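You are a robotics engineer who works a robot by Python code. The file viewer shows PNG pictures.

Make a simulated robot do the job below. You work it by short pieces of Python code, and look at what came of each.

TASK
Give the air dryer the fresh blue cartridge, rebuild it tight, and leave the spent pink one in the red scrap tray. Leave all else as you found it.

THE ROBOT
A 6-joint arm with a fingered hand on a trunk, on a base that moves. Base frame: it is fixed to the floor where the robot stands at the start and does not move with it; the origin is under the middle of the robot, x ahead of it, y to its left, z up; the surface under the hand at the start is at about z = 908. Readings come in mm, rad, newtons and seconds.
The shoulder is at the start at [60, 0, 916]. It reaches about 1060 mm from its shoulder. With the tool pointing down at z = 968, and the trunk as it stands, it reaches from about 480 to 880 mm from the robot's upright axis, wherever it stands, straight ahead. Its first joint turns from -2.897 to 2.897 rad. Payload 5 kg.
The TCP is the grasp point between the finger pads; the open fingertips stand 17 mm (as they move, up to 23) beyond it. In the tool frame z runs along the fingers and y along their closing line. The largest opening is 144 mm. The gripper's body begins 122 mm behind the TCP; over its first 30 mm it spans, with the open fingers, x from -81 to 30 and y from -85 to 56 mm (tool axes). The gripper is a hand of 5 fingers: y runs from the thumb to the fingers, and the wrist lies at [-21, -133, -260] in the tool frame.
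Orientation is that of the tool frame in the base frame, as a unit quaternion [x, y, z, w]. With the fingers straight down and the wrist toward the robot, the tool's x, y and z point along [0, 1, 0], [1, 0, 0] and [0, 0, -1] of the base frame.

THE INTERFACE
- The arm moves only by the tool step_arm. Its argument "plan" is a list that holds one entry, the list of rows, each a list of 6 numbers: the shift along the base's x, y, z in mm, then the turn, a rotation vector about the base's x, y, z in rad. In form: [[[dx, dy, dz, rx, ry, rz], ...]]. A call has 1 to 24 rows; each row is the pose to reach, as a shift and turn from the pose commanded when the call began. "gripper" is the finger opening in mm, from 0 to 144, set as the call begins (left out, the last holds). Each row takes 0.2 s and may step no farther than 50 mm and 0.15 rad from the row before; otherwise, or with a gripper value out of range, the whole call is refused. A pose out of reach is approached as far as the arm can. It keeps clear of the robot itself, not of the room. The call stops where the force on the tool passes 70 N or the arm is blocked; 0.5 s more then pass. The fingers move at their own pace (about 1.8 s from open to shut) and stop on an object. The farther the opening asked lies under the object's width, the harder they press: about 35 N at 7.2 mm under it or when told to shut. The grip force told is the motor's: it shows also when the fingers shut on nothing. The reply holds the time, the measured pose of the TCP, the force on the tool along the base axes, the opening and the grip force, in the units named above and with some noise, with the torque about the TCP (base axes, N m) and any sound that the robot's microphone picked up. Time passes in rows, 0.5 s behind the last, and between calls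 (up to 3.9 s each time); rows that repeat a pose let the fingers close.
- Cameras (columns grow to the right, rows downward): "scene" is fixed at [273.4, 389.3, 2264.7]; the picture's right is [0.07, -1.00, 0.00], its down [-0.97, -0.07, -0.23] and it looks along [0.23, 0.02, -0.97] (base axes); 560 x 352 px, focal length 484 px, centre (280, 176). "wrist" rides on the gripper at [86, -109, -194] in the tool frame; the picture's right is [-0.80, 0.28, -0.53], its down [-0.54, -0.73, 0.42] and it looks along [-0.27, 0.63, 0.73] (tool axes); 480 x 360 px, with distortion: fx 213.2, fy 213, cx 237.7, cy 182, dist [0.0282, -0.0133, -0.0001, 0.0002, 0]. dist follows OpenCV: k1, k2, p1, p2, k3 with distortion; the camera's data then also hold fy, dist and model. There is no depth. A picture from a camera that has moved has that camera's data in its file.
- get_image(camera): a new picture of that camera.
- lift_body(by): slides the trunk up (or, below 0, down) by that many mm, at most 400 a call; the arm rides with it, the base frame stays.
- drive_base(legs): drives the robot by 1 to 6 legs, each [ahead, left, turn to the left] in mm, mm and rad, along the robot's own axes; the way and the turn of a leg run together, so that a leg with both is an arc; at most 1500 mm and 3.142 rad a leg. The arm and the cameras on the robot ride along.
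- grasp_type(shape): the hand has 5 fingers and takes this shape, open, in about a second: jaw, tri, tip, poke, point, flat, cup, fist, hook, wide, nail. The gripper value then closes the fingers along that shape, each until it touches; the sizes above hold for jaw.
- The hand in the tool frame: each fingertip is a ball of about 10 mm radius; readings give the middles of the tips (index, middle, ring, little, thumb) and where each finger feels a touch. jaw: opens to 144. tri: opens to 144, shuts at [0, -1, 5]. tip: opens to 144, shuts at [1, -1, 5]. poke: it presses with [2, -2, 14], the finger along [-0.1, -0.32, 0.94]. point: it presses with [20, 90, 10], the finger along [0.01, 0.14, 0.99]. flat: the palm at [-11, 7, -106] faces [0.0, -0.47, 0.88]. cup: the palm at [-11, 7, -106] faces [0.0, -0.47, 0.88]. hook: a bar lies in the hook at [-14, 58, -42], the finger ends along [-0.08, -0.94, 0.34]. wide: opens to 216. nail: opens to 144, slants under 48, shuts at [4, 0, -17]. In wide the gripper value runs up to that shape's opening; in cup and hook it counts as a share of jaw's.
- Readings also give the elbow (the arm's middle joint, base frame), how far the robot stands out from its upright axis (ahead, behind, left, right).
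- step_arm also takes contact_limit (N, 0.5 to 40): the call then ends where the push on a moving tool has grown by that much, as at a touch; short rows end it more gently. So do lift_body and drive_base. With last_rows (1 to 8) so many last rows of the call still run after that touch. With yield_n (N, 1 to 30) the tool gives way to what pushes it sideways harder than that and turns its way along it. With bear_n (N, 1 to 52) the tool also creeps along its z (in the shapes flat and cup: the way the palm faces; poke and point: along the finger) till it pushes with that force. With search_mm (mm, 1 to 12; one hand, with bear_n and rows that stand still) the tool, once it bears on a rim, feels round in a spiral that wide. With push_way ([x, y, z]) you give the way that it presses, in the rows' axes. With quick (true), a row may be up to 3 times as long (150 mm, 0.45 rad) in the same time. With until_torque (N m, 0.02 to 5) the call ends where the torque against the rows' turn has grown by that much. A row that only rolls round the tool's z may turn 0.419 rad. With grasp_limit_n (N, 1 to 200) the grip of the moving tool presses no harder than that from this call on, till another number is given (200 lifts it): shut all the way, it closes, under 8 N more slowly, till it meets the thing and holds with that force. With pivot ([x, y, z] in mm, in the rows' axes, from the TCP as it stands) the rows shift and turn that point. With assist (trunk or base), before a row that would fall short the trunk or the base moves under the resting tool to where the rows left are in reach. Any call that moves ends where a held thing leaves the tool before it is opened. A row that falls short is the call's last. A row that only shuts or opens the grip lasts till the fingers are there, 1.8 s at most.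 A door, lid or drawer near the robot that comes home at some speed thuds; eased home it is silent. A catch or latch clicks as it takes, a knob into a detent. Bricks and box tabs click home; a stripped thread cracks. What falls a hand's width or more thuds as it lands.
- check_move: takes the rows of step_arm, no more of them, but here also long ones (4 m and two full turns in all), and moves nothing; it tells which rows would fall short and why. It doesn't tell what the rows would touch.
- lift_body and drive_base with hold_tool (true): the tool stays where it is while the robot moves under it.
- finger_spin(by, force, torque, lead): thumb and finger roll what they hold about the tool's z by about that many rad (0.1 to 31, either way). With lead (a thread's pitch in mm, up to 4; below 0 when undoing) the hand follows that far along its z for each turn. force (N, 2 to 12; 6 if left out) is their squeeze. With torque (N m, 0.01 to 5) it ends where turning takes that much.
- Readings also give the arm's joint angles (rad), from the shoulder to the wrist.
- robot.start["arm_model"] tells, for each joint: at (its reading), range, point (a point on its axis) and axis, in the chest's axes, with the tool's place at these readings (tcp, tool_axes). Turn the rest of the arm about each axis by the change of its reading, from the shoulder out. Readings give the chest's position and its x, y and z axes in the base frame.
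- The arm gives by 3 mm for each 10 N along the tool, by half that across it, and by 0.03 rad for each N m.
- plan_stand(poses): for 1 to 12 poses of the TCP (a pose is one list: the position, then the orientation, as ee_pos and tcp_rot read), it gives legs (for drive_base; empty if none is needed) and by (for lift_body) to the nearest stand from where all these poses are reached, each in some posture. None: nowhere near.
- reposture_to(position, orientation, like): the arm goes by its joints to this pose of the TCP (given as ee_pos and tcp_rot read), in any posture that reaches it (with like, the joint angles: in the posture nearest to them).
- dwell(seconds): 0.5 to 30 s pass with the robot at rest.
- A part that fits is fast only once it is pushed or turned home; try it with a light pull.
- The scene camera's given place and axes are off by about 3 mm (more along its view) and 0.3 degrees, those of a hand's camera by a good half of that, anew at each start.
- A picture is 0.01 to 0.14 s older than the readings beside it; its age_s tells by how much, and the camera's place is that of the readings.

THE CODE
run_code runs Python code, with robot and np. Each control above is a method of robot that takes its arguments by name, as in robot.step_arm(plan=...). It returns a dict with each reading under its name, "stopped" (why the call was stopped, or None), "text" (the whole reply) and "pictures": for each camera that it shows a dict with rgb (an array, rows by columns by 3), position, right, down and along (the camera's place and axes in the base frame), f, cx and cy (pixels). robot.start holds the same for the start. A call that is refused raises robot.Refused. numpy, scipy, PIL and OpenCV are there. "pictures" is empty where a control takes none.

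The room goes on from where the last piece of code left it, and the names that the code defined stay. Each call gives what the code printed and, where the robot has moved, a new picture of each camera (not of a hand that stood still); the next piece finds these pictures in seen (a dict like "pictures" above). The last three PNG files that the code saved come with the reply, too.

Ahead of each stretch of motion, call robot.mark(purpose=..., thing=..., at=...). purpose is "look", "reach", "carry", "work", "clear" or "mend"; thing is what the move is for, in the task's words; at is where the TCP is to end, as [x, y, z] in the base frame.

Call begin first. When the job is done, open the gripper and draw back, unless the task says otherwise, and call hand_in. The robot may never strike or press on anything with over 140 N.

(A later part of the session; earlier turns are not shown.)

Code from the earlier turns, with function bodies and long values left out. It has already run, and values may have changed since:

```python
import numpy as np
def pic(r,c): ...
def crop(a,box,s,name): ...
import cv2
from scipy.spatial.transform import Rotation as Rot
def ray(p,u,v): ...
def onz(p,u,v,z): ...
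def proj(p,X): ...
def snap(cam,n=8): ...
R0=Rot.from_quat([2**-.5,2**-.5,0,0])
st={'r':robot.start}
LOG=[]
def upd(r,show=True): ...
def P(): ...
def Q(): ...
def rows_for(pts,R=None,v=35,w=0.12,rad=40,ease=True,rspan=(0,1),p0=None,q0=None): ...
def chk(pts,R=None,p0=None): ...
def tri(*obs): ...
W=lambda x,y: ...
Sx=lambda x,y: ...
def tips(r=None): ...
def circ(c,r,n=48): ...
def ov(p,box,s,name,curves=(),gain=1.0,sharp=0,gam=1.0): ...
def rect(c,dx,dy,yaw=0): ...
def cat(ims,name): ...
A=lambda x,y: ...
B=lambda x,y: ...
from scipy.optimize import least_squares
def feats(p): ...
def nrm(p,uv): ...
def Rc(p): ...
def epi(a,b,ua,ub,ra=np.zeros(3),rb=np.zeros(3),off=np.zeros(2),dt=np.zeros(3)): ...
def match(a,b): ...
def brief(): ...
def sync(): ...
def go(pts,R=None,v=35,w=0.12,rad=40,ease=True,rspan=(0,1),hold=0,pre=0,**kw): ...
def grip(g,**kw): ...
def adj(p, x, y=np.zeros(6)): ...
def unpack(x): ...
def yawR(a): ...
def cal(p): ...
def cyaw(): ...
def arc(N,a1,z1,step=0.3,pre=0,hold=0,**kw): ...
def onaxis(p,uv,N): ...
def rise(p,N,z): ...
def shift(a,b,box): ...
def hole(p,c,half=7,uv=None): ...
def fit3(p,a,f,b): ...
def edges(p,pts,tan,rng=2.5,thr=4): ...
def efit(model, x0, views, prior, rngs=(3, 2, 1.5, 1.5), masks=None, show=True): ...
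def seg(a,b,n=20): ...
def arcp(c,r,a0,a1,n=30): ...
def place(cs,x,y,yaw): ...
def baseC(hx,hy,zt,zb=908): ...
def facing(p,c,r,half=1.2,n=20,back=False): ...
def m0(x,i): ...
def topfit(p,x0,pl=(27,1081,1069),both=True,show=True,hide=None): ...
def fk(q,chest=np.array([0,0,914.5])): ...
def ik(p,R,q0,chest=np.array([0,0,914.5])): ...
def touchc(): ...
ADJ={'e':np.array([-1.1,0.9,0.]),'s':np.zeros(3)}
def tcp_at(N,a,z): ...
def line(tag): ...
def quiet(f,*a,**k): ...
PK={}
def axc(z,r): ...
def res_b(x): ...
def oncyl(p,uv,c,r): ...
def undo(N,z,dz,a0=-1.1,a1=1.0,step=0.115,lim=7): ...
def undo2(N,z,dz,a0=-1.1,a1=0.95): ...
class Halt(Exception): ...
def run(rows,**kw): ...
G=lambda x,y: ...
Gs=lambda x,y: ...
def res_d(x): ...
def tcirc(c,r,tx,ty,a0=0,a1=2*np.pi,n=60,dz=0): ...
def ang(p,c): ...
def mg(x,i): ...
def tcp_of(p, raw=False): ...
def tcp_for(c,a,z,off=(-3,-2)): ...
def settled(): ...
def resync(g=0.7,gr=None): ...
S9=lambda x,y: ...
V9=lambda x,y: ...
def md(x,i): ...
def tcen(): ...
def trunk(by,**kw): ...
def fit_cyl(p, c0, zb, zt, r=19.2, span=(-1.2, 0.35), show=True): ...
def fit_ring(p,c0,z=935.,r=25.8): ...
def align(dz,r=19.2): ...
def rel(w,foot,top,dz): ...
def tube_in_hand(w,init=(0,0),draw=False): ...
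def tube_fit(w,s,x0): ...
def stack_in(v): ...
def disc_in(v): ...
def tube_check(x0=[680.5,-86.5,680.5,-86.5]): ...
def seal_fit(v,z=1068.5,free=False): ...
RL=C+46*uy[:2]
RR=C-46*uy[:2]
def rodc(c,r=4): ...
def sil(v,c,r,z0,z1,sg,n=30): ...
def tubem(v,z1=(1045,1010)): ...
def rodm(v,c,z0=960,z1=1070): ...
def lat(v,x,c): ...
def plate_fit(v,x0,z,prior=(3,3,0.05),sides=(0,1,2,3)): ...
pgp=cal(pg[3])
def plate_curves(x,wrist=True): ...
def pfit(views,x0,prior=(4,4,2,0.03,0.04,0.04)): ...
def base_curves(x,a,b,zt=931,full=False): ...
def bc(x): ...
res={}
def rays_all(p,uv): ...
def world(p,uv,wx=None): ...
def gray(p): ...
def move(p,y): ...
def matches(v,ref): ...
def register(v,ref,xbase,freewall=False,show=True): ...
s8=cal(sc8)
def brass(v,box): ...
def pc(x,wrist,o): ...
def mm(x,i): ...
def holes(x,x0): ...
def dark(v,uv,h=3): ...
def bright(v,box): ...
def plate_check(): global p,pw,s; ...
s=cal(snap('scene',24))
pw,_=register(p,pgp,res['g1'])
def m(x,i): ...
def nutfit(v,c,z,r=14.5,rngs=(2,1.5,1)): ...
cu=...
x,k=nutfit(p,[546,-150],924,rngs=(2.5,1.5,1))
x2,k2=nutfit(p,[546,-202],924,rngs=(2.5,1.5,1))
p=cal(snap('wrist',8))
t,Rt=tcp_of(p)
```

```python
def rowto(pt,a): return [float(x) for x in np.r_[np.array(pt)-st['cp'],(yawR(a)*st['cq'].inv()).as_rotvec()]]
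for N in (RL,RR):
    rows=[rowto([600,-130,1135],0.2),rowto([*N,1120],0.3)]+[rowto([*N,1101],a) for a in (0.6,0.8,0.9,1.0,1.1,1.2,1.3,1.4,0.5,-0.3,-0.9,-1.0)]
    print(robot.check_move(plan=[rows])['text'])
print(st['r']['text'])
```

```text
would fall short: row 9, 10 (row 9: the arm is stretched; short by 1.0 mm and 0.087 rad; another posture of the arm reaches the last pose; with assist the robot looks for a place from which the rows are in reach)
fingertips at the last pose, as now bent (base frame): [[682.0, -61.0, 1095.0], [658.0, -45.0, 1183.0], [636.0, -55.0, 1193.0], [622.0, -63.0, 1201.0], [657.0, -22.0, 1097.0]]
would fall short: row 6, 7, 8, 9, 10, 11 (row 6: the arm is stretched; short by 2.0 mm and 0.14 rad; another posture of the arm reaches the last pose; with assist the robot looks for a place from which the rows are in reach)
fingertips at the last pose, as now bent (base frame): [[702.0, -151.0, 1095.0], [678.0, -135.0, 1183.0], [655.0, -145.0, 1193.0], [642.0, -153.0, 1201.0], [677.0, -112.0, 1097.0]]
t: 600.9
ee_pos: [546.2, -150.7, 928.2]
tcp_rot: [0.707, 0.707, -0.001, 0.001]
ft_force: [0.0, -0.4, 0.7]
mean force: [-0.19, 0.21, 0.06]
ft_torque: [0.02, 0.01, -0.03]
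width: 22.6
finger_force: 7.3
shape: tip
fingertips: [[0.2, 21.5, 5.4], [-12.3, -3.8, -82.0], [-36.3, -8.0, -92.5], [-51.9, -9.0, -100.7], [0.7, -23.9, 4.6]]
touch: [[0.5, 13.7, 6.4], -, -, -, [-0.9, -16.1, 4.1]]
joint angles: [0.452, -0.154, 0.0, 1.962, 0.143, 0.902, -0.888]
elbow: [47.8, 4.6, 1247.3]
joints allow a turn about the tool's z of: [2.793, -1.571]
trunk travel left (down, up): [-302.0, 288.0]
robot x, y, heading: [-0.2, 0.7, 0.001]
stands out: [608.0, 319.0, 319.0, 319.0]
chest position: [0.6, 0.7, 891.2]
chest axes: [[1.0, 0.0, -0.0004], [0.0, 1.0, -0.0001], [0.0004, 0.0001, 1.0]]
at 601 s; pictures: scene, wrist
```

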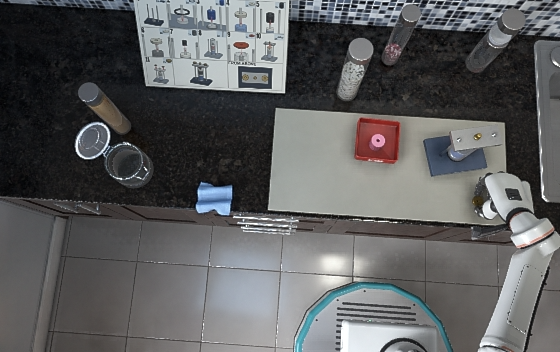

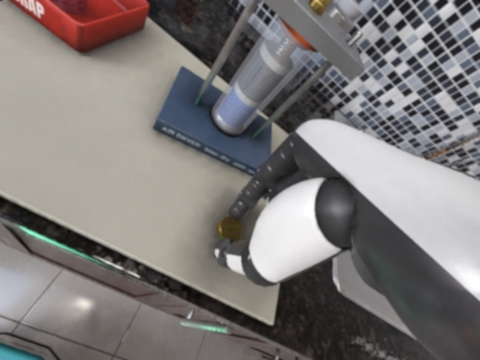

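```python
poses=[[*map(float,N),1101.0,*map(float,yawR(a).as_quat())] for N in (RL,RR) for a in (-0.9,0.2,1.3)]
print(robot.plan_stand(poses=poses)['text'])
am=robot.start['arm_model']; print(am)
```

```text
legs: [[150.0, -75.0, 0.0]]
by: 100.0
{'at': [-0.17139, -0.30055, 0.0, 1.90066, -0.41591, 1.06081, -0.06737], 'range': [[-2.86234, 2.86234], [-1.46608, 2.05949], [0.0, 0.0], [0.03491, 2.56563], [-2.86234, 2.86234], [-2.86234, 2.86234], [-3.00197, 3.00197]], 'point': [[59.7, -0.4, -171.4], [59.7, -0.5, 0.3], [28.7, -5.9, 101.6], [-6.8, -12.2, 349.7], [123.6, 10.4, 385.0], [398.4, 57.9, 377.0], [440.5, 58.0, 321.1]], 'axis': [[0.0004, 0.0005, -1.0], [-0.1705, 0.9854, 0.0005], [0.0, 0.0, 0.0], [-0.1705, 0.9854, 0.0005], [0.9849, 0.1704, -0.0289], [0.3476, 0.8642, -0.3637], [0.6022, 0.0005, -0.7984]], 'slides': [False, False, False, False, False, False, False], 'tcp': [531.8, 79.4, 116.8], 'tool_axes': [[-0.0001, 1.0, 0.0006], [1.0, 0.0001, 0.0005], [0.0005, 0.0006, -1.0]]}
at 601 s; pictures: scene, wrist
```

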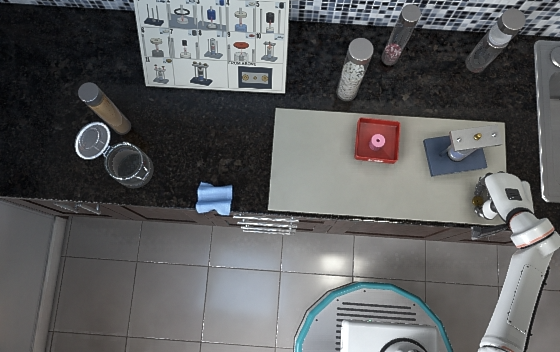

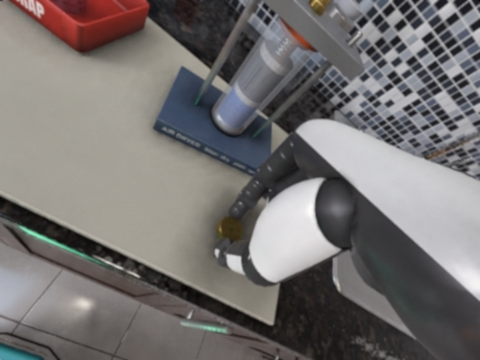

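```python
JI=[0,1,3,4,5,6]
def fk(q):
    Rm=Rot.identity(); t=np.zeros(3)
    for j,qi in zip(JI,q):
        Rj=Rot.from_rotvec(np.array(am['axis'][j])*(qi-am['at'][j])); pj=np.array(am['point'][j]); t=t+Rm.apply(pj-Rj.apply(pj)); Rm=Rm*Rj
    return Rm.apply(am['tcp'])+t, Rm*Rot.from_matrix(np.array(am['tool_axes']).T)
def ik(pt,Rt,cz,q0):
    def f(q):
        a,b=fk(q); return np.r_[a+[0.6,0.7,cz]-pt,(b*Rt.inv()).as_rotvec()*300]
    s_=least_squares(f,q0,bounds=(np.array(am['range'])[JI].T)); return s_.x,np.linalg.norm(s_.fun)
qn=np.array(st['r']['joint angles'])[JI]; print(fk(qn)[0]+[0.6,0.7,891.2])
np.set_printoptions(precision=2,suppress=True,linewidth=200)
for cz in (891,916,991,1050,1091,1150):
    for N in (RL,RR):
        out=[]
        for a in (-0.9,0.2,1.0,1.15,1.3):
            q,e=ik(np.array([*N,1101]),yawR(a),cz,qn); out.append((a,round(q[2],2),round(e,1)))
        print(cz,N,[(a,float(b),float(c)) for a,b,c in out],q)
```

```text
[ 546.4 -151.   928.4]
891 [670.24 -41.65] [(-0.9, 1.08, 0.0), (0.2, 1.17, 0.0), (1.0, 0.68, 0.0), (1.15, 0.45, 0.0), (1.3, 0.21, 8.0)] [ 0.29  0.81  0.21 -0.39  2.67 -2.35]
891 [ 689.76 -131.55] [(-0.9, 0.99, 0.0), (0.2, 0.98, 0.0), (1.0, 0.21, 13.5), (1.15, 0.21, 26.3), (1.3, 0.21, 39.2)] [ 0.42  0.83  0.21 -0.36  2.65 -2.45]
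916 [670.24 -41.65] [(-0.9, 1.18, 0.0), (0.2, 1.27, 0.0), (1.0, 0.83, 0.0), (1.15, 0.67, 0.0), (1.3, 0.43, 0.0)] [ 0.29  0.72  0.43 -0.27  2.47 -2.28]
916 [ 689.76 -131.55] [(-0.9, 1.1, 0.0), (0.2, 1.09, 0.0), (1.0, 0.21, 2.2), (1.15, 0.21, 15.0), (1.3, 0.21, 28.0)] [ 0.42  0.86  0.21 -0.37  2.64 -2.47]
991 [670.24 -41.65] [(-0.9, 1.42, 0.0), (0.2, 1.49, 0.0), (1.0, 1.13, 0.0), (1.15, 1.02, 0.0), (1.3, 0.9, 0.0)] [ 0.29  0.55  0.9  -0.05  2.07 -2.21]
991 [ 689.76 -131.55] [(-0.9, 1.34, 0.0), (0.2, 1.33, 0.0), (1.0, 0.84, 0.0), (1.15, 0.67, 0.0), (1.3, 0.39, 0.0)] [ 0.41  0.86  0.39 -0.27  2.46 -2.43]
1050 [670.24 -41.65] [(-0.9, 1.56, 0.0), (0.2, 1.63, 0.0), (1.0, 1.29, 0.0), (1.15, 1.2, 0.0), (1.3, 1.09, 0.0)] [ 0.29  0.52  1.09  0.04  1.88 -2.21]
1050 [ 689.76 -131.55] [(-0.9, 1.49, 0.0), (0.2, 1.48, 0.0), (1.0, 1.04, 0.0), (1.15, 0.92, 0.0), (1.3, 0.77, 0.0)] [ 0.41  0.72  0.77 -0.09  2.13 -2.37]
1091 [670.24 -41.65] [(-0.9, 1.64, 0.0), (0.2, 1.71, 0.0), (1.0, 1.38, 0.0), (1.15, 1.29, 0.0), (1.3, 1.19, 0.0)] [ 0.29  0.52  1.19  0.1   1.77 -2.22]
1091 [ 689.76 -131.55] [(-0.9, 1.57, 0.0), (0.2, 1.56, 0.0), (1.0, 1.15, 0.0), (1.15, 1.03, 0.0), (1.3, 0.9, 0.0)] [ 0.41  0.7   0.9  -0.02  1.99 -2.36]
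1150 [670.24 -41.65] [(-0.9, 1.74, 0.0), (0.2, 1.81, 0.0), (1.0, 1.48, 0.0), (1.15, 1.4, 0.0), (1.3, 1.31, 0.0)] [ 0.29  0.54  1.31  0.17  1.63 -2.24]
1150 [ 689.76 -131.55] [(-0.9, 1.67, 0.0), (0.2, 1.66, 0.0), (1.0, 1.26, 0.0), (1.15, 1.16, 0.0), (1.3, 1.04, 0.0)] [ 0.41  0.7   1.04  0.06  1.83 -2.36]
at 601 s; pictures: none, as the robot has not moved
```

```python
np.set_printoptions(precision=1)
robot.mark(purpose='carry',thing='left brass nut onto its rod',at=[671,-40.3,1103])
r=trunk(208)
A1=1.28
tgt=np.r_[RL+[0.5,0]+1.3*np.array([np.cos(A1),np.sin(A1)]),1135]
print(robot.check_move(plan=[rows_for([[615,-75,1135],tgt],yawR(A1),25,0.12,50,True,(0,0.95),p0=st['cp'],q0=st['cq'])])['text'])
r=go([[615,-75,1135],tgt],yawR(A1),v=25,w=0.12,rad=50,rspan=(0,0.95),hold=1)
p=cal(snap('wrist',12)); s=cal(snap('scene',24)); t,Rt=tcp_of(p); print(t)
cat([ov(p,(165,195,275,285),9,None,[circ([*RL,1081],4.4),circ([*RL,1093],3)],sharp=0.8,gam=0.8),ov(s,(445,112,505,165),14,None,[seg([*RL,1081],[*RL,1132])],sharp=0.5,gam=0.8)],'w.png')
```

```text
trunk t 604.0 dz 209.7 pos [ 546.7 -151.1 1134.4] moved [  0.5  -0.4 206.2] F [-0.3, 0.7, -1.5] w 22.6 gf 6.9 touch [(0, [0.2, 15.0, 6.8]), (4, [-0.5, -15.5, 4.1])] None [-510.0, 80.0]
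every row is in reach
fingertips at the last pose, as now bent (base frame): [[678.0, -19.0, 1129.0], [682.0, -47.0, 1218.0], [704.0, -58.0, 1228.0], [719.0, -62.0, 1235.0], [664.0, -64.0, 1131.0]]
t 608.1 pos [ 670.9  -39.5 1135.1] err [-0.2  0.9  0.1] rv [0.0, 0.0, 1.276] F [-1.1, -1.5, 0.0] T [0.02, -0.02, 0.01] w 22.6 gf 7.0 touch [(0, [-0.1, 14.9, 5.8]), (4, [-1.3, -14.0, 3.7])]  {}
[ 671.2  -39.1 1134.1]
at 608 s; pictures: scene, wrist, w.png
```

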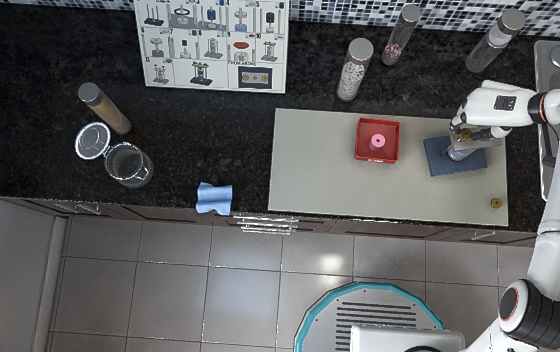

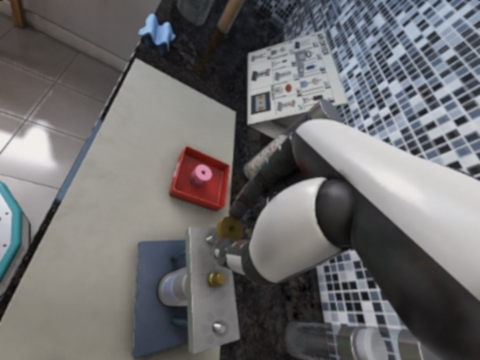

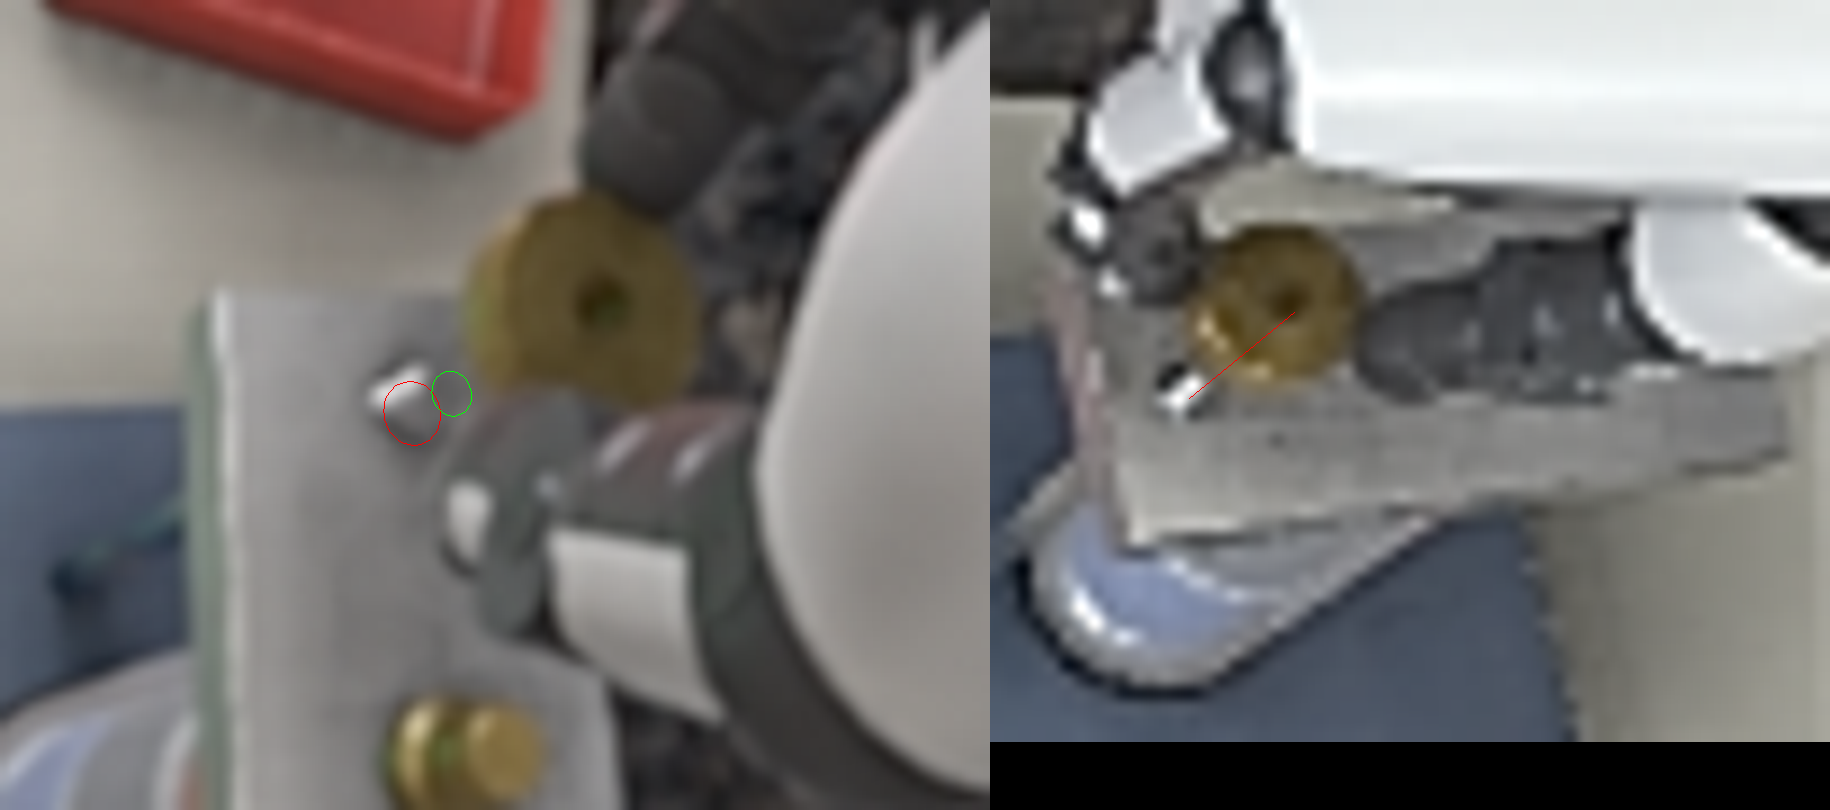

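```python
def nut_curves(x,v,rt=14.2,rb=14.5,h=9.5,full=False):
    Rn=Rot.from_rotvec([x[3],x[4],0]); c=np.array(x[:3]); a=ang(v,c); T=lambda q:Rn.apply(q)+c
    if full: cs=[arcp([0,0,0],rt,a+1.4,a+2*np.pi-1.4,40),arcp([0,0,-h],rb,a-1.3,a+1.3,30),arcp([0,0,0],rt-0.6,a-1.1,a+0.9,24),arcp([0,0,0],3.6,0,6.29,16)]
    else: cs=[arcp([0,0,0],rt,a+1.75,a+3.35,24),arcp([0,0,0],rt,a+4.4,a+4.9,8),arcp([0,0,-h],rb,a-1.3,a+0.1,22),arcp([0,0,0],rt-0.6,a-1.1,a+0.1,20),arcp([0,0,0],3.6,0,6.29,16)]
    return [T(q) for q in cs]
lv=[cal(PK['nutL_pic']),cal(PK['nutR_pic'])]
c0=[onz(v,*hole(v,None,uv=uv),924) for v,uv in zip(lv,((233.7,231),(232.7,230.5)))]; print(c0)
y=efit(lambda y,i:nut_curves([y[2*i],y[2*i+1],924,0,0],lv[i],y[4],y[5],y[6],True),[*c0[0][:2],*c0[1][:2],14.2,14.5,9.5],lv,[2,2,2,2,1,0.3,3],rngs=(2,1.5,1))
NP=y[4:7]
def nut_in_hand(v,z0):
    c=onz(v,*hole(v,None,uv=(232,228.5),half=6),z0)
    x=efit(lambda x,i:nut_curves(x,v,*NP),[*c,0,0],[v],[2,2,1,0.15,0.15],rngs=(1.5,1.2,1)); t,Rt=tcp_of(v)
    print('  in tool',Rt.inv().apply(x[:3]-t)); return x
xn=nut_in_hand(p,t[2]-2.8)
g=PK['nutL_grasp']; xg_=nut_in_hand(g,924)
cat([ov(lv[0],(210,208,255,253),14,None,nut_curves([y[0],y[1],924,0,0],lv[0],*NP,True),gam=0.7),ov(g,(210,208,255,253),14,None,nut_curves(xg_,g,*NP),gam=0.7),ov(p,(210,208,255,253),14,None,nut_curves(xn,p,*NP),gam=0.7)],'w.png')
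```

```text
[array([ 544.6, -151.3,  924. ]), array([ 545.3, -202.5,  924. ])]
fit [544.164, -150.71, 544.758, -202.474, 14.297, 14.431, 9.877] n [93, 92] med px 0.14
fit [671.523, -38.859, 1130.388, -0.066, -0.046] n [81] med px 0.18
  in tool [-0.3  0.4  3.7]
fit [546.665, -150.133, 924.076, -0.014, 0.074] n [69] med px 0.12
  in tool [ 0.2 -0.1  2.7]
at 608 s; pictures: w.png
```

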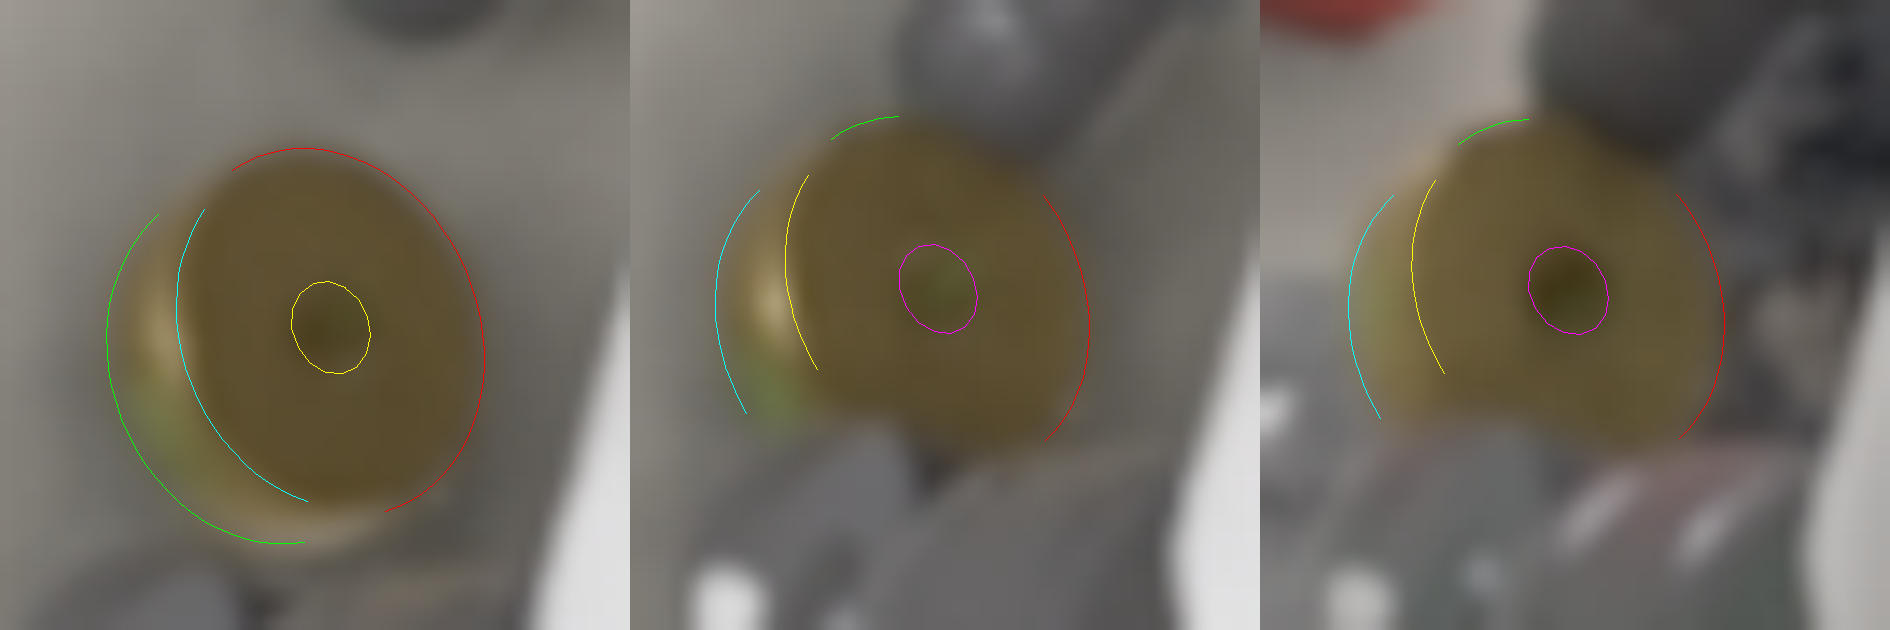

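```python
def pl2(x,v):
    Rp=Rot.from_rotvec([0,0,x[2]]); c=np.array([x[0],x[1],1081]); T=lambda q:Rp.apply(q)+c; a,b=27.4,62
    return [T(q) for q in [seg([-a,b-3,0],[-a,-b+3,0],50),seg([-a+3,b,0],[8,b,0],20),seg([a,-8,0],[a,-b+3,0],25),seg([-a+3,-b,0],[a-3,-b,0],25)]]
xp=efit(lambda x,i:pl2(x,p),[679,-84.5,0.216],[p],[3,3,0.03],rngs=(2.5,1.5,1))
u_=np.array([-np.sin(xp[2]),np.cos(xp[2])]); HL=xp[:2]+46*u_; HR=xp[:2]-46*u_; print(HL,HR)
ims=[ov(p,(170,220,260,358),7,None,pl2(xp,p),gam=0.8)]
ims.append(ov(p,(198,226,224,252),32,None,[circ([*HL,1081],4.4),circ([*HL,1091],3),seg([*HL,1081],[*HL,1131])],sharp=0.7,gam=0.8))
cat(ims,'w.png')
cat([ov(s,(454,126,474,146),42,None,[circ([*RL,1081],4.4),circ([*RL,1091],3),seg([*RL,1081],[*RL,1131])],sharp=0.4,gam=0.8),ov(PK['plate_on_s'],(454,126,474,146),42,None,[circ([*RL,1081],4.4),circ([*RL,1091],3),seg([*RL,1081],[*RL,1131])],sharp=0.4,gam=0.8)],'w2.png')
print('scene bore',onz(s,*hole(s,[*RL,1131],half=3),1130.5))
```

```text
fit [678.72, -86.114, 0.206] n [108] med px 0.12
[669.3 -41.1] [ 688.1 -131.1]
Traceback (most recent call last):
  File "code141", line 10, in <module>
    print('scene bore',onz(s,*hole(s,[*RL,1131],half=3),1130.5))
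                              ~~~~^^^^^^^^^^^^^^^^^^^^^
  File "code20", line 5, in hole
    x0,y0=int(round(u))-half,int(round(v))-half; a=g[y0:y0+2*half,x0:x0+2*half]
              ~~~~~^^^
ValueError: cannot convert float NaN to integer
at 608 s; pictures: w.png, w2.png
```

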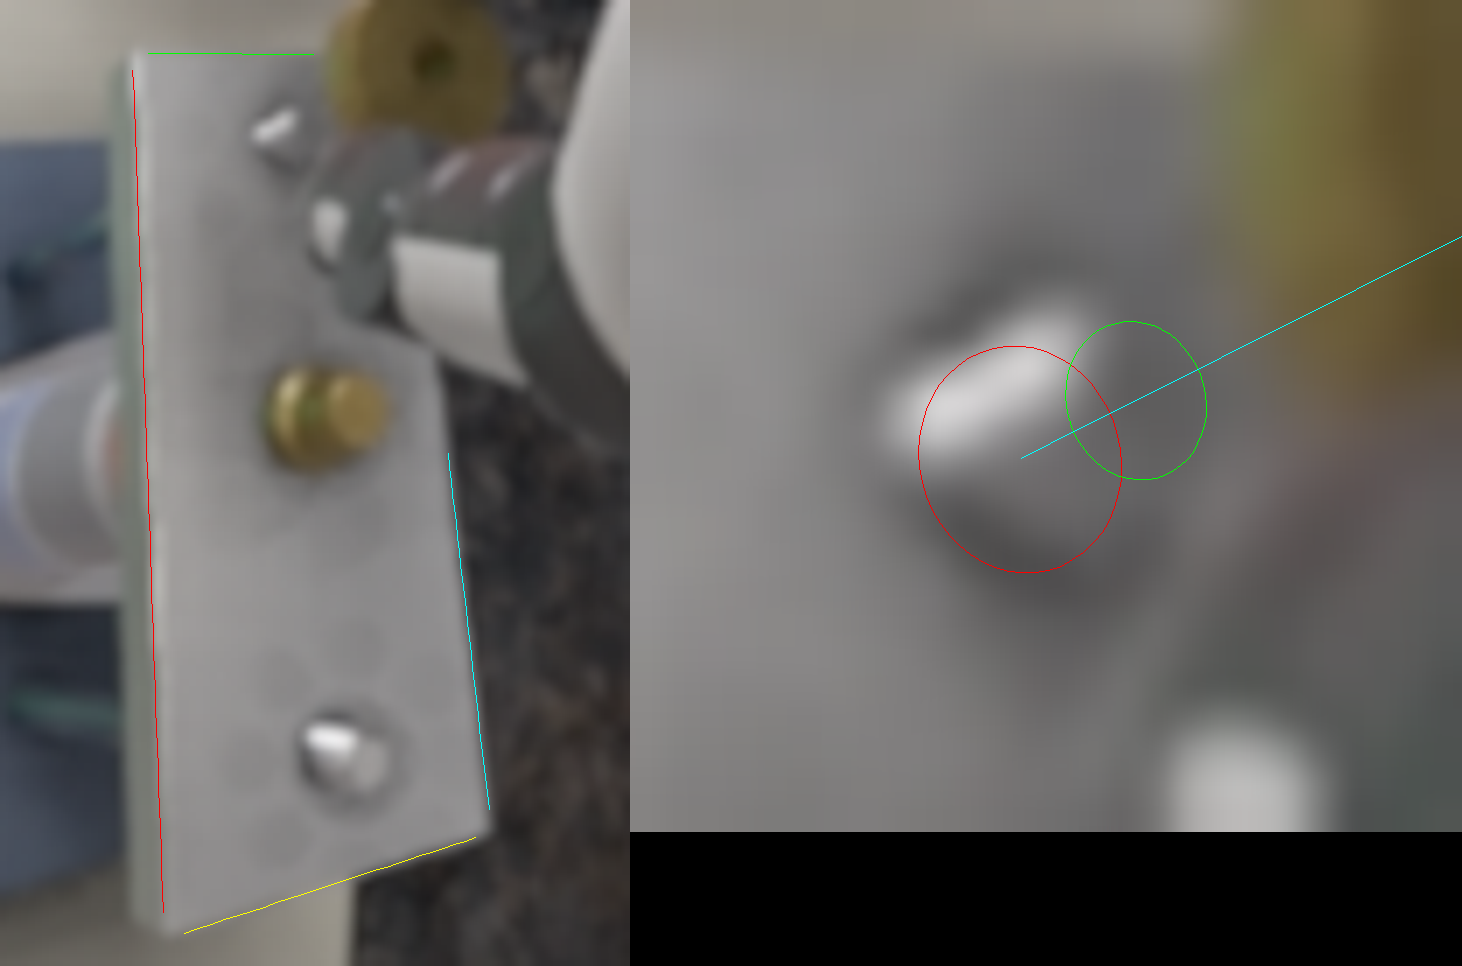

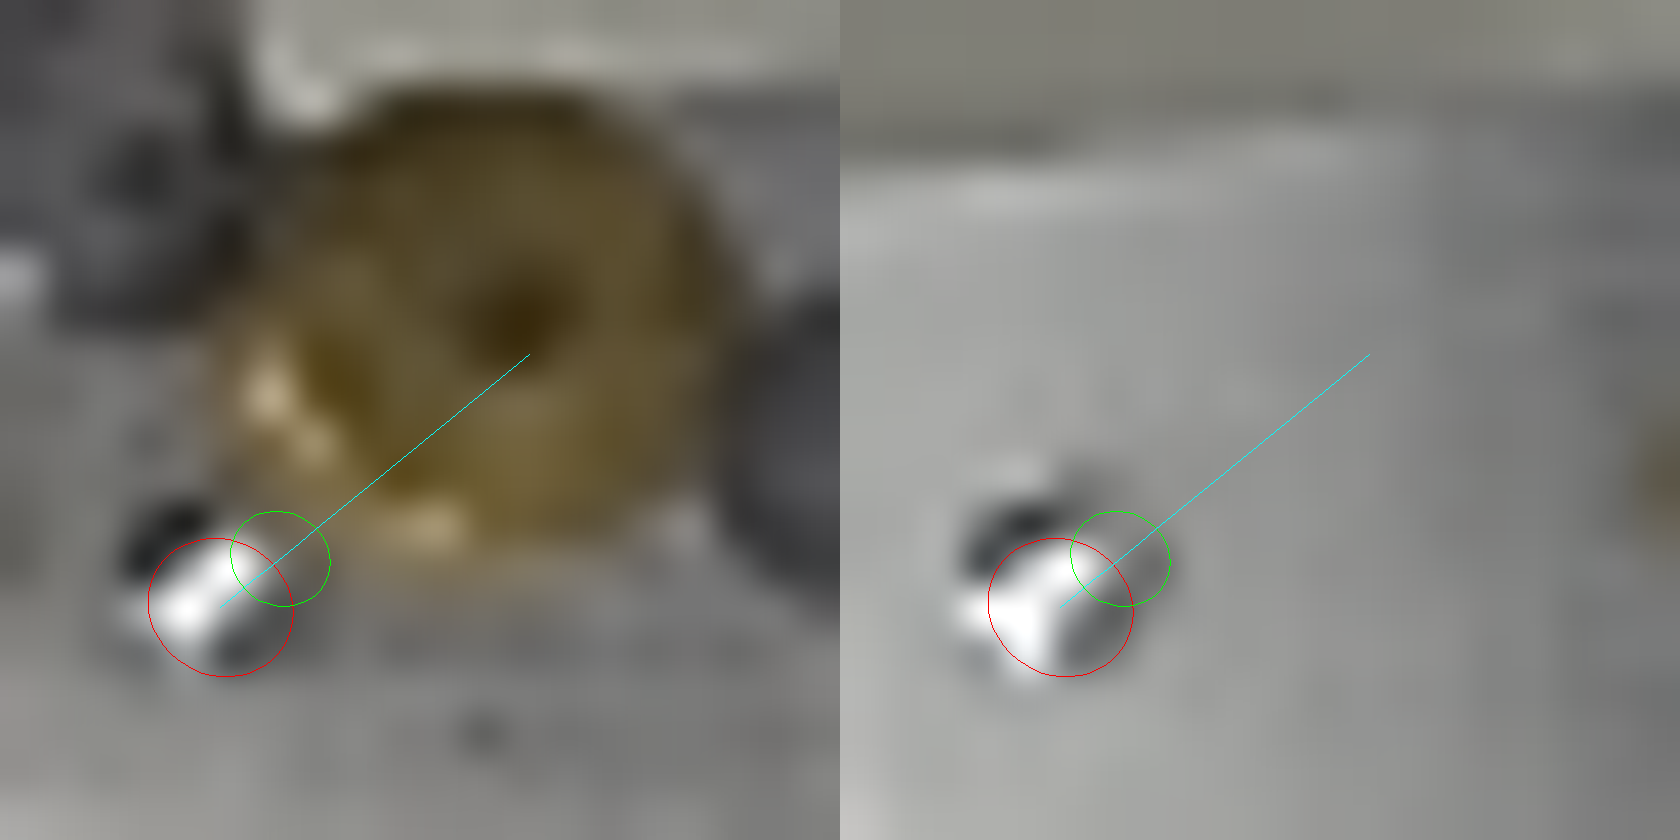

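```python
def bore_s(s,N,z):
    u,v=proj(s,[*N,z])[0]; g=s['rgb'][...,0]
    x0,y0=int(u)-2,int(v)-2; a=g[y0:y0+5,x0:x0+5]; j,i=np.unravel_index(np.argmin(cv2.GaussianBlur(a,(0,0),0.7)),a.shape); u,v=x0+i+0.5,y0+j+0.5
    for it in range(4):
        x0,y0=int(u)-3,int(v)-3; a=g[y0:y0+7,x0:x0+7]; yy,xx=np.mgrid[y0:y0+7,x0:x0+7]+0.5; m=(xx-u)**2+(yy-v)**2<2.4**2
        wv=np.clip(np.percentile(a[m],65)-a,0,None)*m; u,v=(wv*xx).sum()/wv.sum(),(wv*yy).sum()/wv.sum()
    return onz(s,u,v,z)
print(bore_s(s,RL,1130.5))
PK['nutL_above']=(p,s)
r=trunk(-32,contact_limit=2)
if r['stopped']: sync()
p=cal(snap('wrist',12)); s=cal(snap('scene',24)); t,Rt=tcp_of(p); print(t)
xn=nut_in_hand(p,t[2]-3.2); print(bore_s(s,RL,xn[2]))
cat([ov(p,(185,195,275,285),10,None,nut_curves(xn,p,*NP),sharp=0.8,gam=0.8),ov(s,(450,122,480,152),30,None,[seg([*RL,1081],[*RL,xn[2]])],sharp=0.5,gam=0.8)],'w.png')
```

```text
[ 673.   -41.  1130.5]
trunk t 610.4 dz -23.1 pos [ 671.3  -40.3 1109.3] moved [  0.4  -0.8 -25.8] F [-0.6, -1.2, 1.3] w 22.7 gf 7.3 touch [(0, [0.1, 13.0, 5.8]), (4, [-0.9, -15.8, 5.8])] the force on the tool changed by as much as was asked; the commanded pose is now the measured one [-486.0, 104.0]
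[ 672.1  -39.4 1109.6]
Traceback (most recent call last):
  File "code142", line 13, in <module>
    xn=nut_in_hand(p,t[2]-3.2); print(bore_s(s,RL,xn[2]))
  File "code140", line 11, in nut_in_hand
    c=onz(v,*hole(v,None,uv=(232,228.5),half=6),z0)
             ~~~~^^^^^^^^^^^^^^^^^^^^^^^^^^^^^^
  File "code20", line 5, in hole
    x0,y0=int(round(u))-half,int(round(v))-half; a=g[y0:y0+2*half,x0:x0+2*half]
              ~~~~~^^^
ValueError: cannot convert float NaN to integer
at 610 s; pictures: scene, wrist
```

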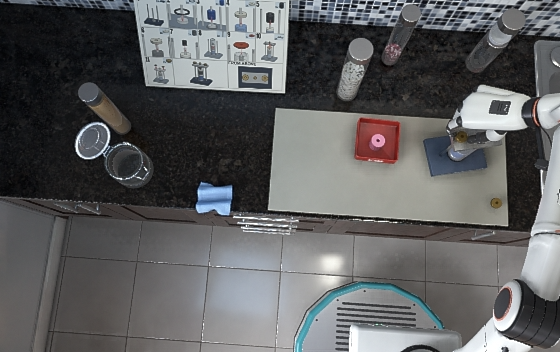

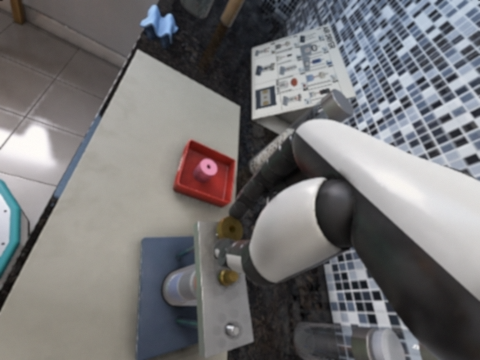

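```python
def nut_in_hand(v,z0,uv=(232,228.5)):
    c=onz(v,*uv,z0)
    x=efit(lambda x,i:nut_curves(x,v,*NP),[*c,0,0],[v],[2,2,1,0.15,0.15],rngs=(2,1.5,1.2,1)); t,Rt=tcp_of(v)
    print('  in tool',Rt.inv().apply(x[:3]-t),'tilt in tool',(Rt.inv().apply([x[3],x[4],0])*100).round()); return x
xn=nut_in_hand(p,t[2]-3.2); print(bore_s(s,RL,xn[2]))
xp=efit(lambda x,i:pl2(x,p),[679,-85.5,0.21],[p],[3,3,0.03],rngs=(2.5,1.5,1)); u_=np.array([-np.sin(xp[2]),np.cos(xp[2])]); HL=xp[:2]+46*u_; print(HL)
cat([ov(p,(200,205,260,260),16,None,nut_curves(xn,p,*NP)+[circ([*HL,1081],4.4)],sharp=0.8,gam=0.7),ov(s,(450,122,480,152),30,None,[seg([*RL,1081],[*RL,xn[2]]),circ([*RL,xn[2]],14.4)],sharp=0.5,gam=0.8)],'w.png')
print(st['r']['ft_torque'])
```

```text
fit [672.329, -39.981, 1106.871, 0.02, 0.028] n [78] med px 0.12
  in tool [-0.4 -0.5  2.7] tilt in tool [-1.  3. -0.]
[ 672.8  -39.9 1106.9]
fit [680.443, -85.769, 0.211] n [90] med px 0.11
[670.8 -40.8]
[-0.03, 0.01, -0.01]
at 610 s; pictures: w.png
```

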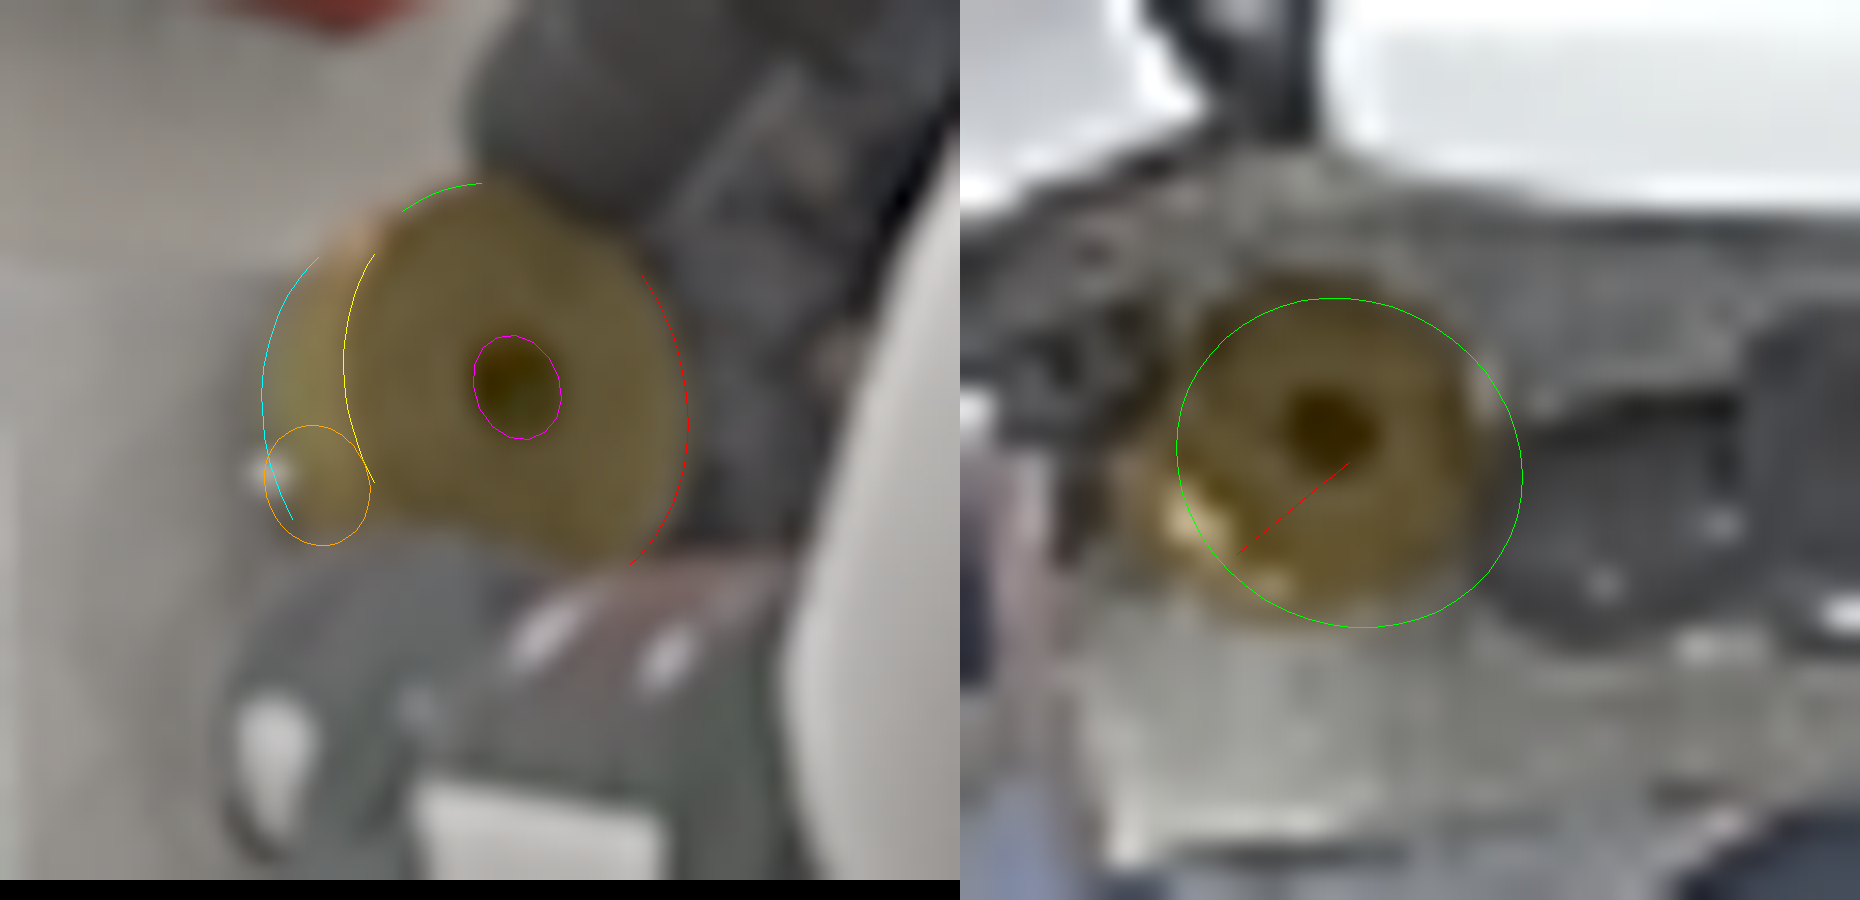

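```python
robot.mark(purpose='work',thing='left brass nut onto its rod',at=[669.5,-40.5,1103.5])
rows=[[-1.9*k/4,-0.6*k/4,0,0,0,0] for k in (1,2,3,4)]+[[-1.9,-0.6,0,0,0,0]]*6
r=upd(robot.step_arm(plan=[rows],bear_n=2.5)); print(r['text'])
sync()
p=cal(snap('wrist',12)); s=cal(snap('scene',24)); t,Rt=tcp_of(p); print(t)
xn=nut_in_hand(p,t[2]-2.7); print(bore_s(s,RL,xn[2]))
xp=efit(lambda x,i:pl2(x,p),[680,-85.5,0.21],[p],[3,3,0.03],rngs=(2.5,1.5,1)); u_=np.array([-np.sin(xp[2]),np.cos(xp[2])]); HL=xp[:2]+46*u_; print(HL)
cat([ov(p,(200,205,260,260),16,None,nut_curves(xn,p,*NP)+[circ([*HL,1081],4.4)],sharp=0.8,gam=0.7),ov(s,(450,122,480,152),30,None,[seg([*RL,1081],[*RL,xn[2]]),circ([*RL,xn[2]],14.4)],sharp=0.5,gam=0.8)],'w.png')
```

```text
t 612.8 pos [669.0, -41.7, 1103.6] rv [-0.002, -0.002, 1.276] F [1.2, -2.4, 1.7] T [-0.03, 0.01, 0.0] w 22.2 gf 6.7 stop None
   mean force [0.48, -0.83, -0.37]
   touch [[-0.3, 13.8, 6.4], None, None, None, [-2.0, -16.0, 4.1]]
   joints allow a turn about the tool's z of [3.491, -0.524]
t: 612.8
ee_pos: [669.0, -41.7, 1103.6]
tcp_rot: [0.147, 0.989, 0.0, 0.001]
ft_force: [1.2, -2.4, 1.7]
mean force: [0.48, -0.83, -0.37]
ft_torque: [-0.03, 0.01, 0.0]
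width: 22.2
finger_force: 6.7
shape: tip
fingertips: [[0.2, 21.5, 5.4], [-11.6, -3.4, -83.6], [-34.7, -6.5, -93.5], [-52.0, -7.0, -99.9], [0.7, -25.1, 5.3]]
touch: [[-0.3, 13.8, 6.4], -, -, -, [-2.0, -16.0, 4.1]]
joint angles: [0.288, 0.492, 0.0, 1.185, 0.094, 1.782, -2.185]
elbow: [256.8, -56.5, 1368.5]
joints allow a turn about the tool's z of: [3.491, -0.524]
trunk travel left (down, up): [-486.0, 104.0]
robot x, y, heading: [-0.2, 0.7, 0.001]
stands out: [763.0, 319.0, 319.0, 319.0]
chest position: [1.6, -0.2, 1077.6]
chest axes: [[1.0, -0.0002, -0.0013], [0.0002, 1.0, 0.0002], [0.0013, -0.0002, 1.0]]
[ 669.3  -39.9 1104. ]
fit [670.77, -40.035, 1099.417, 0.063, -0.036] n [68] med px 0.21
  in tool [-1.5  0.3  4.6] tilt in tool [-7. -2. -0.]
[ 672.5  -42.  1099.4]
fit [679.28, -86.095, 0.212] n [95] med px 0.11
[669.6 -41.1]
at 613 s; pictures: scene, wrist, w.png
```

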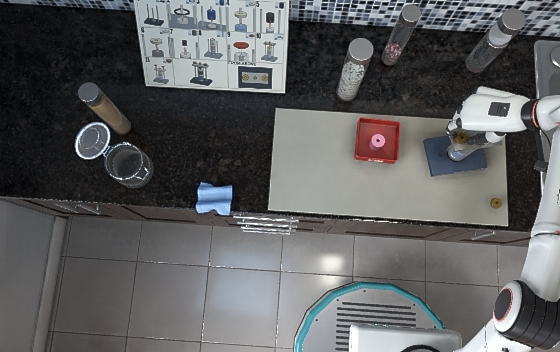

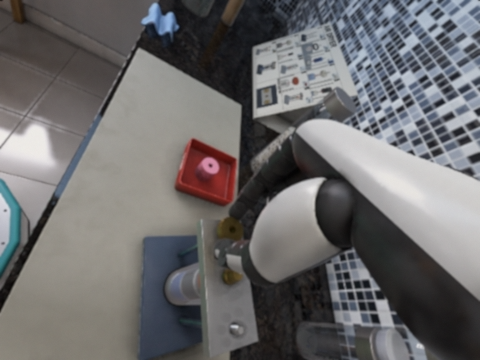

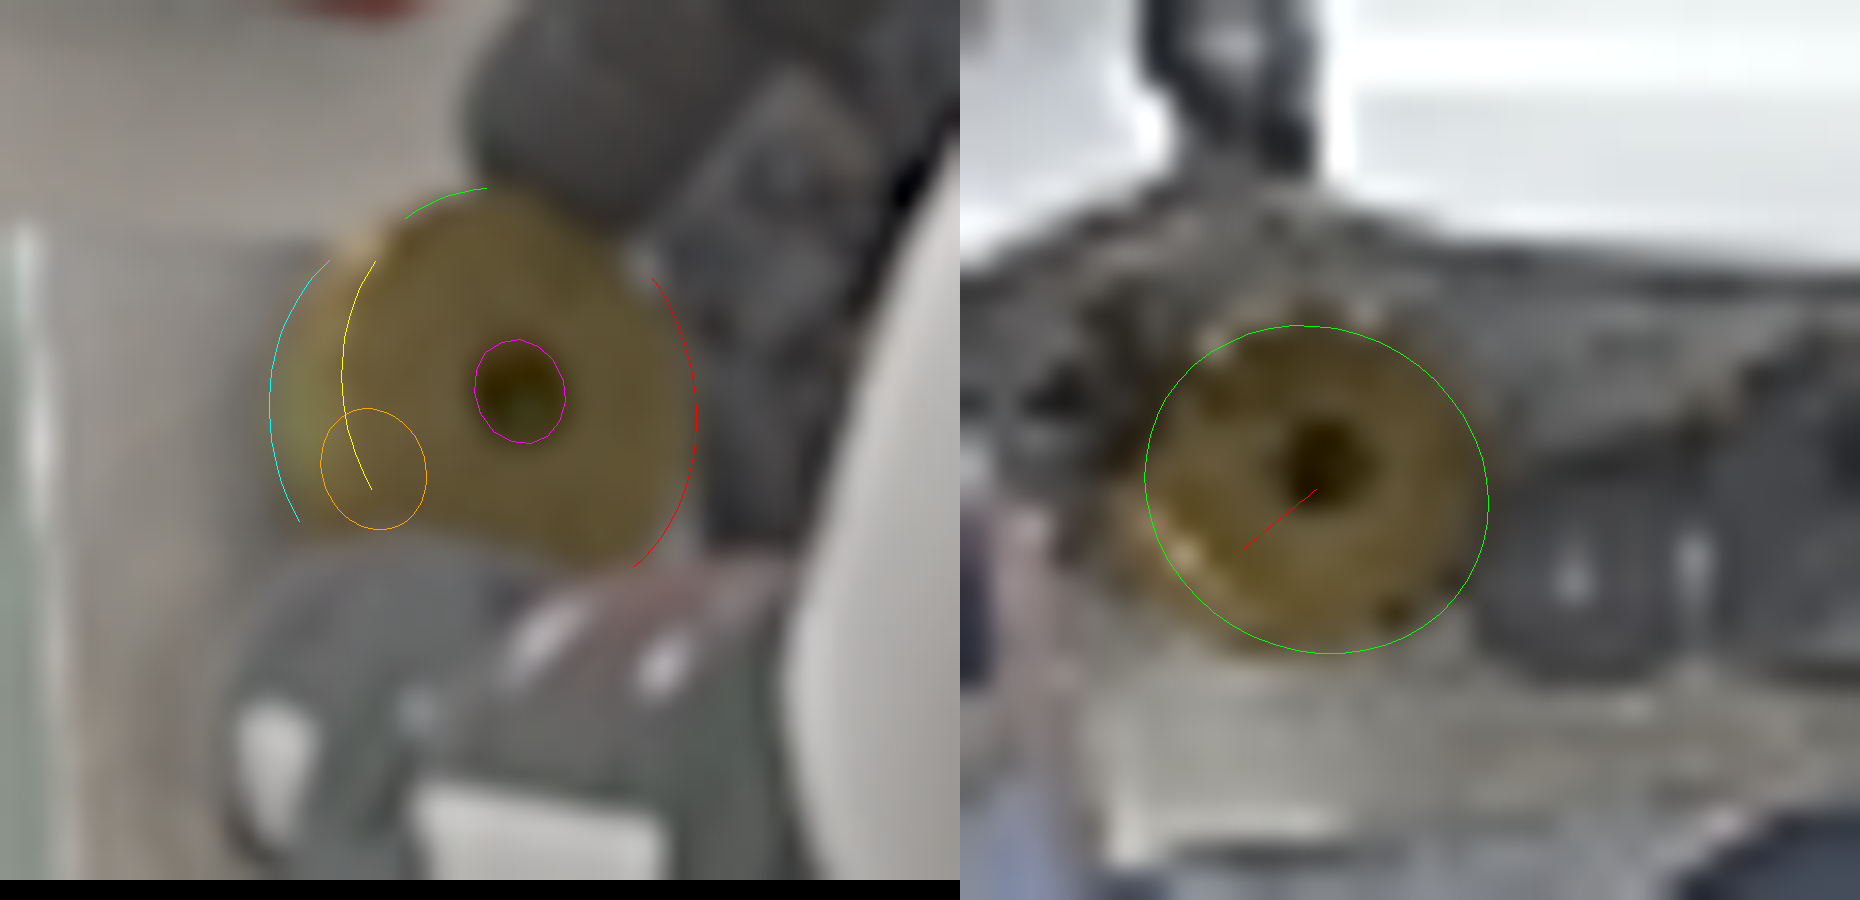

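```python
st['cp']=np.array([669.3,-40.7,1103.4]); st['cq']=Rot.from_rotvec([-0.001,-0.001,0])*yawR(1.277)
ADJ['e']=np.zeros(3); ADJ['s']=np.zeros(3)
NL=np.array([669.8,-41.7])
robot.mark(purpose='work',thing='left brass nut: screw it down',at=[670.5,-42.6,1102])
r=arc(NL,0.2,st['cp'][2],step=0.115,bear_n=2,hold=0); line('half')
st['cp'][2]=P()[2]
p=cal(snap('wrist',6)); t,Rt=tcp_of(p); print(t)
xn=nut_in_hand(p,t[2]-2.7)
cat([ov(p,(200,205,260,260),16,None,nut_curves(xn,p,*NP),sharp=0.8,gam=0.7)],'w.png')
```

```text
t 615.6 pos [ 670.   -42.5 1103.9] err [0. 0. 0.] rv [0.001, 0.001, 0.197] F [-0.2, -1.5, 0.1] T [0.01, 0.0, 0.01] w 21.9 gf 7.1 touch [(0, [1.2, 14.1, 6.4]), (4, [-0.9, -16.1, 4.2])]  {}
half t 615.6 pos [ 670.   -42.5 1103.9] err [0. 0. 0.] Ftool [-1.4 -0.5 -0.1] Tz 0.01 w 21.9 touch [ 0.1 -1.   5.3]    
[ 670.3  -40.8 1103. ]
fit [670.055, -41.393, 1100.419, 0.006, 0.021] n [77] med px 0.09
  in tool [-0.5 -0.4  2.6] tilt in tool [ 2.  1. -0.]
at 616 s; pictures: scene, wrist, w.png
```

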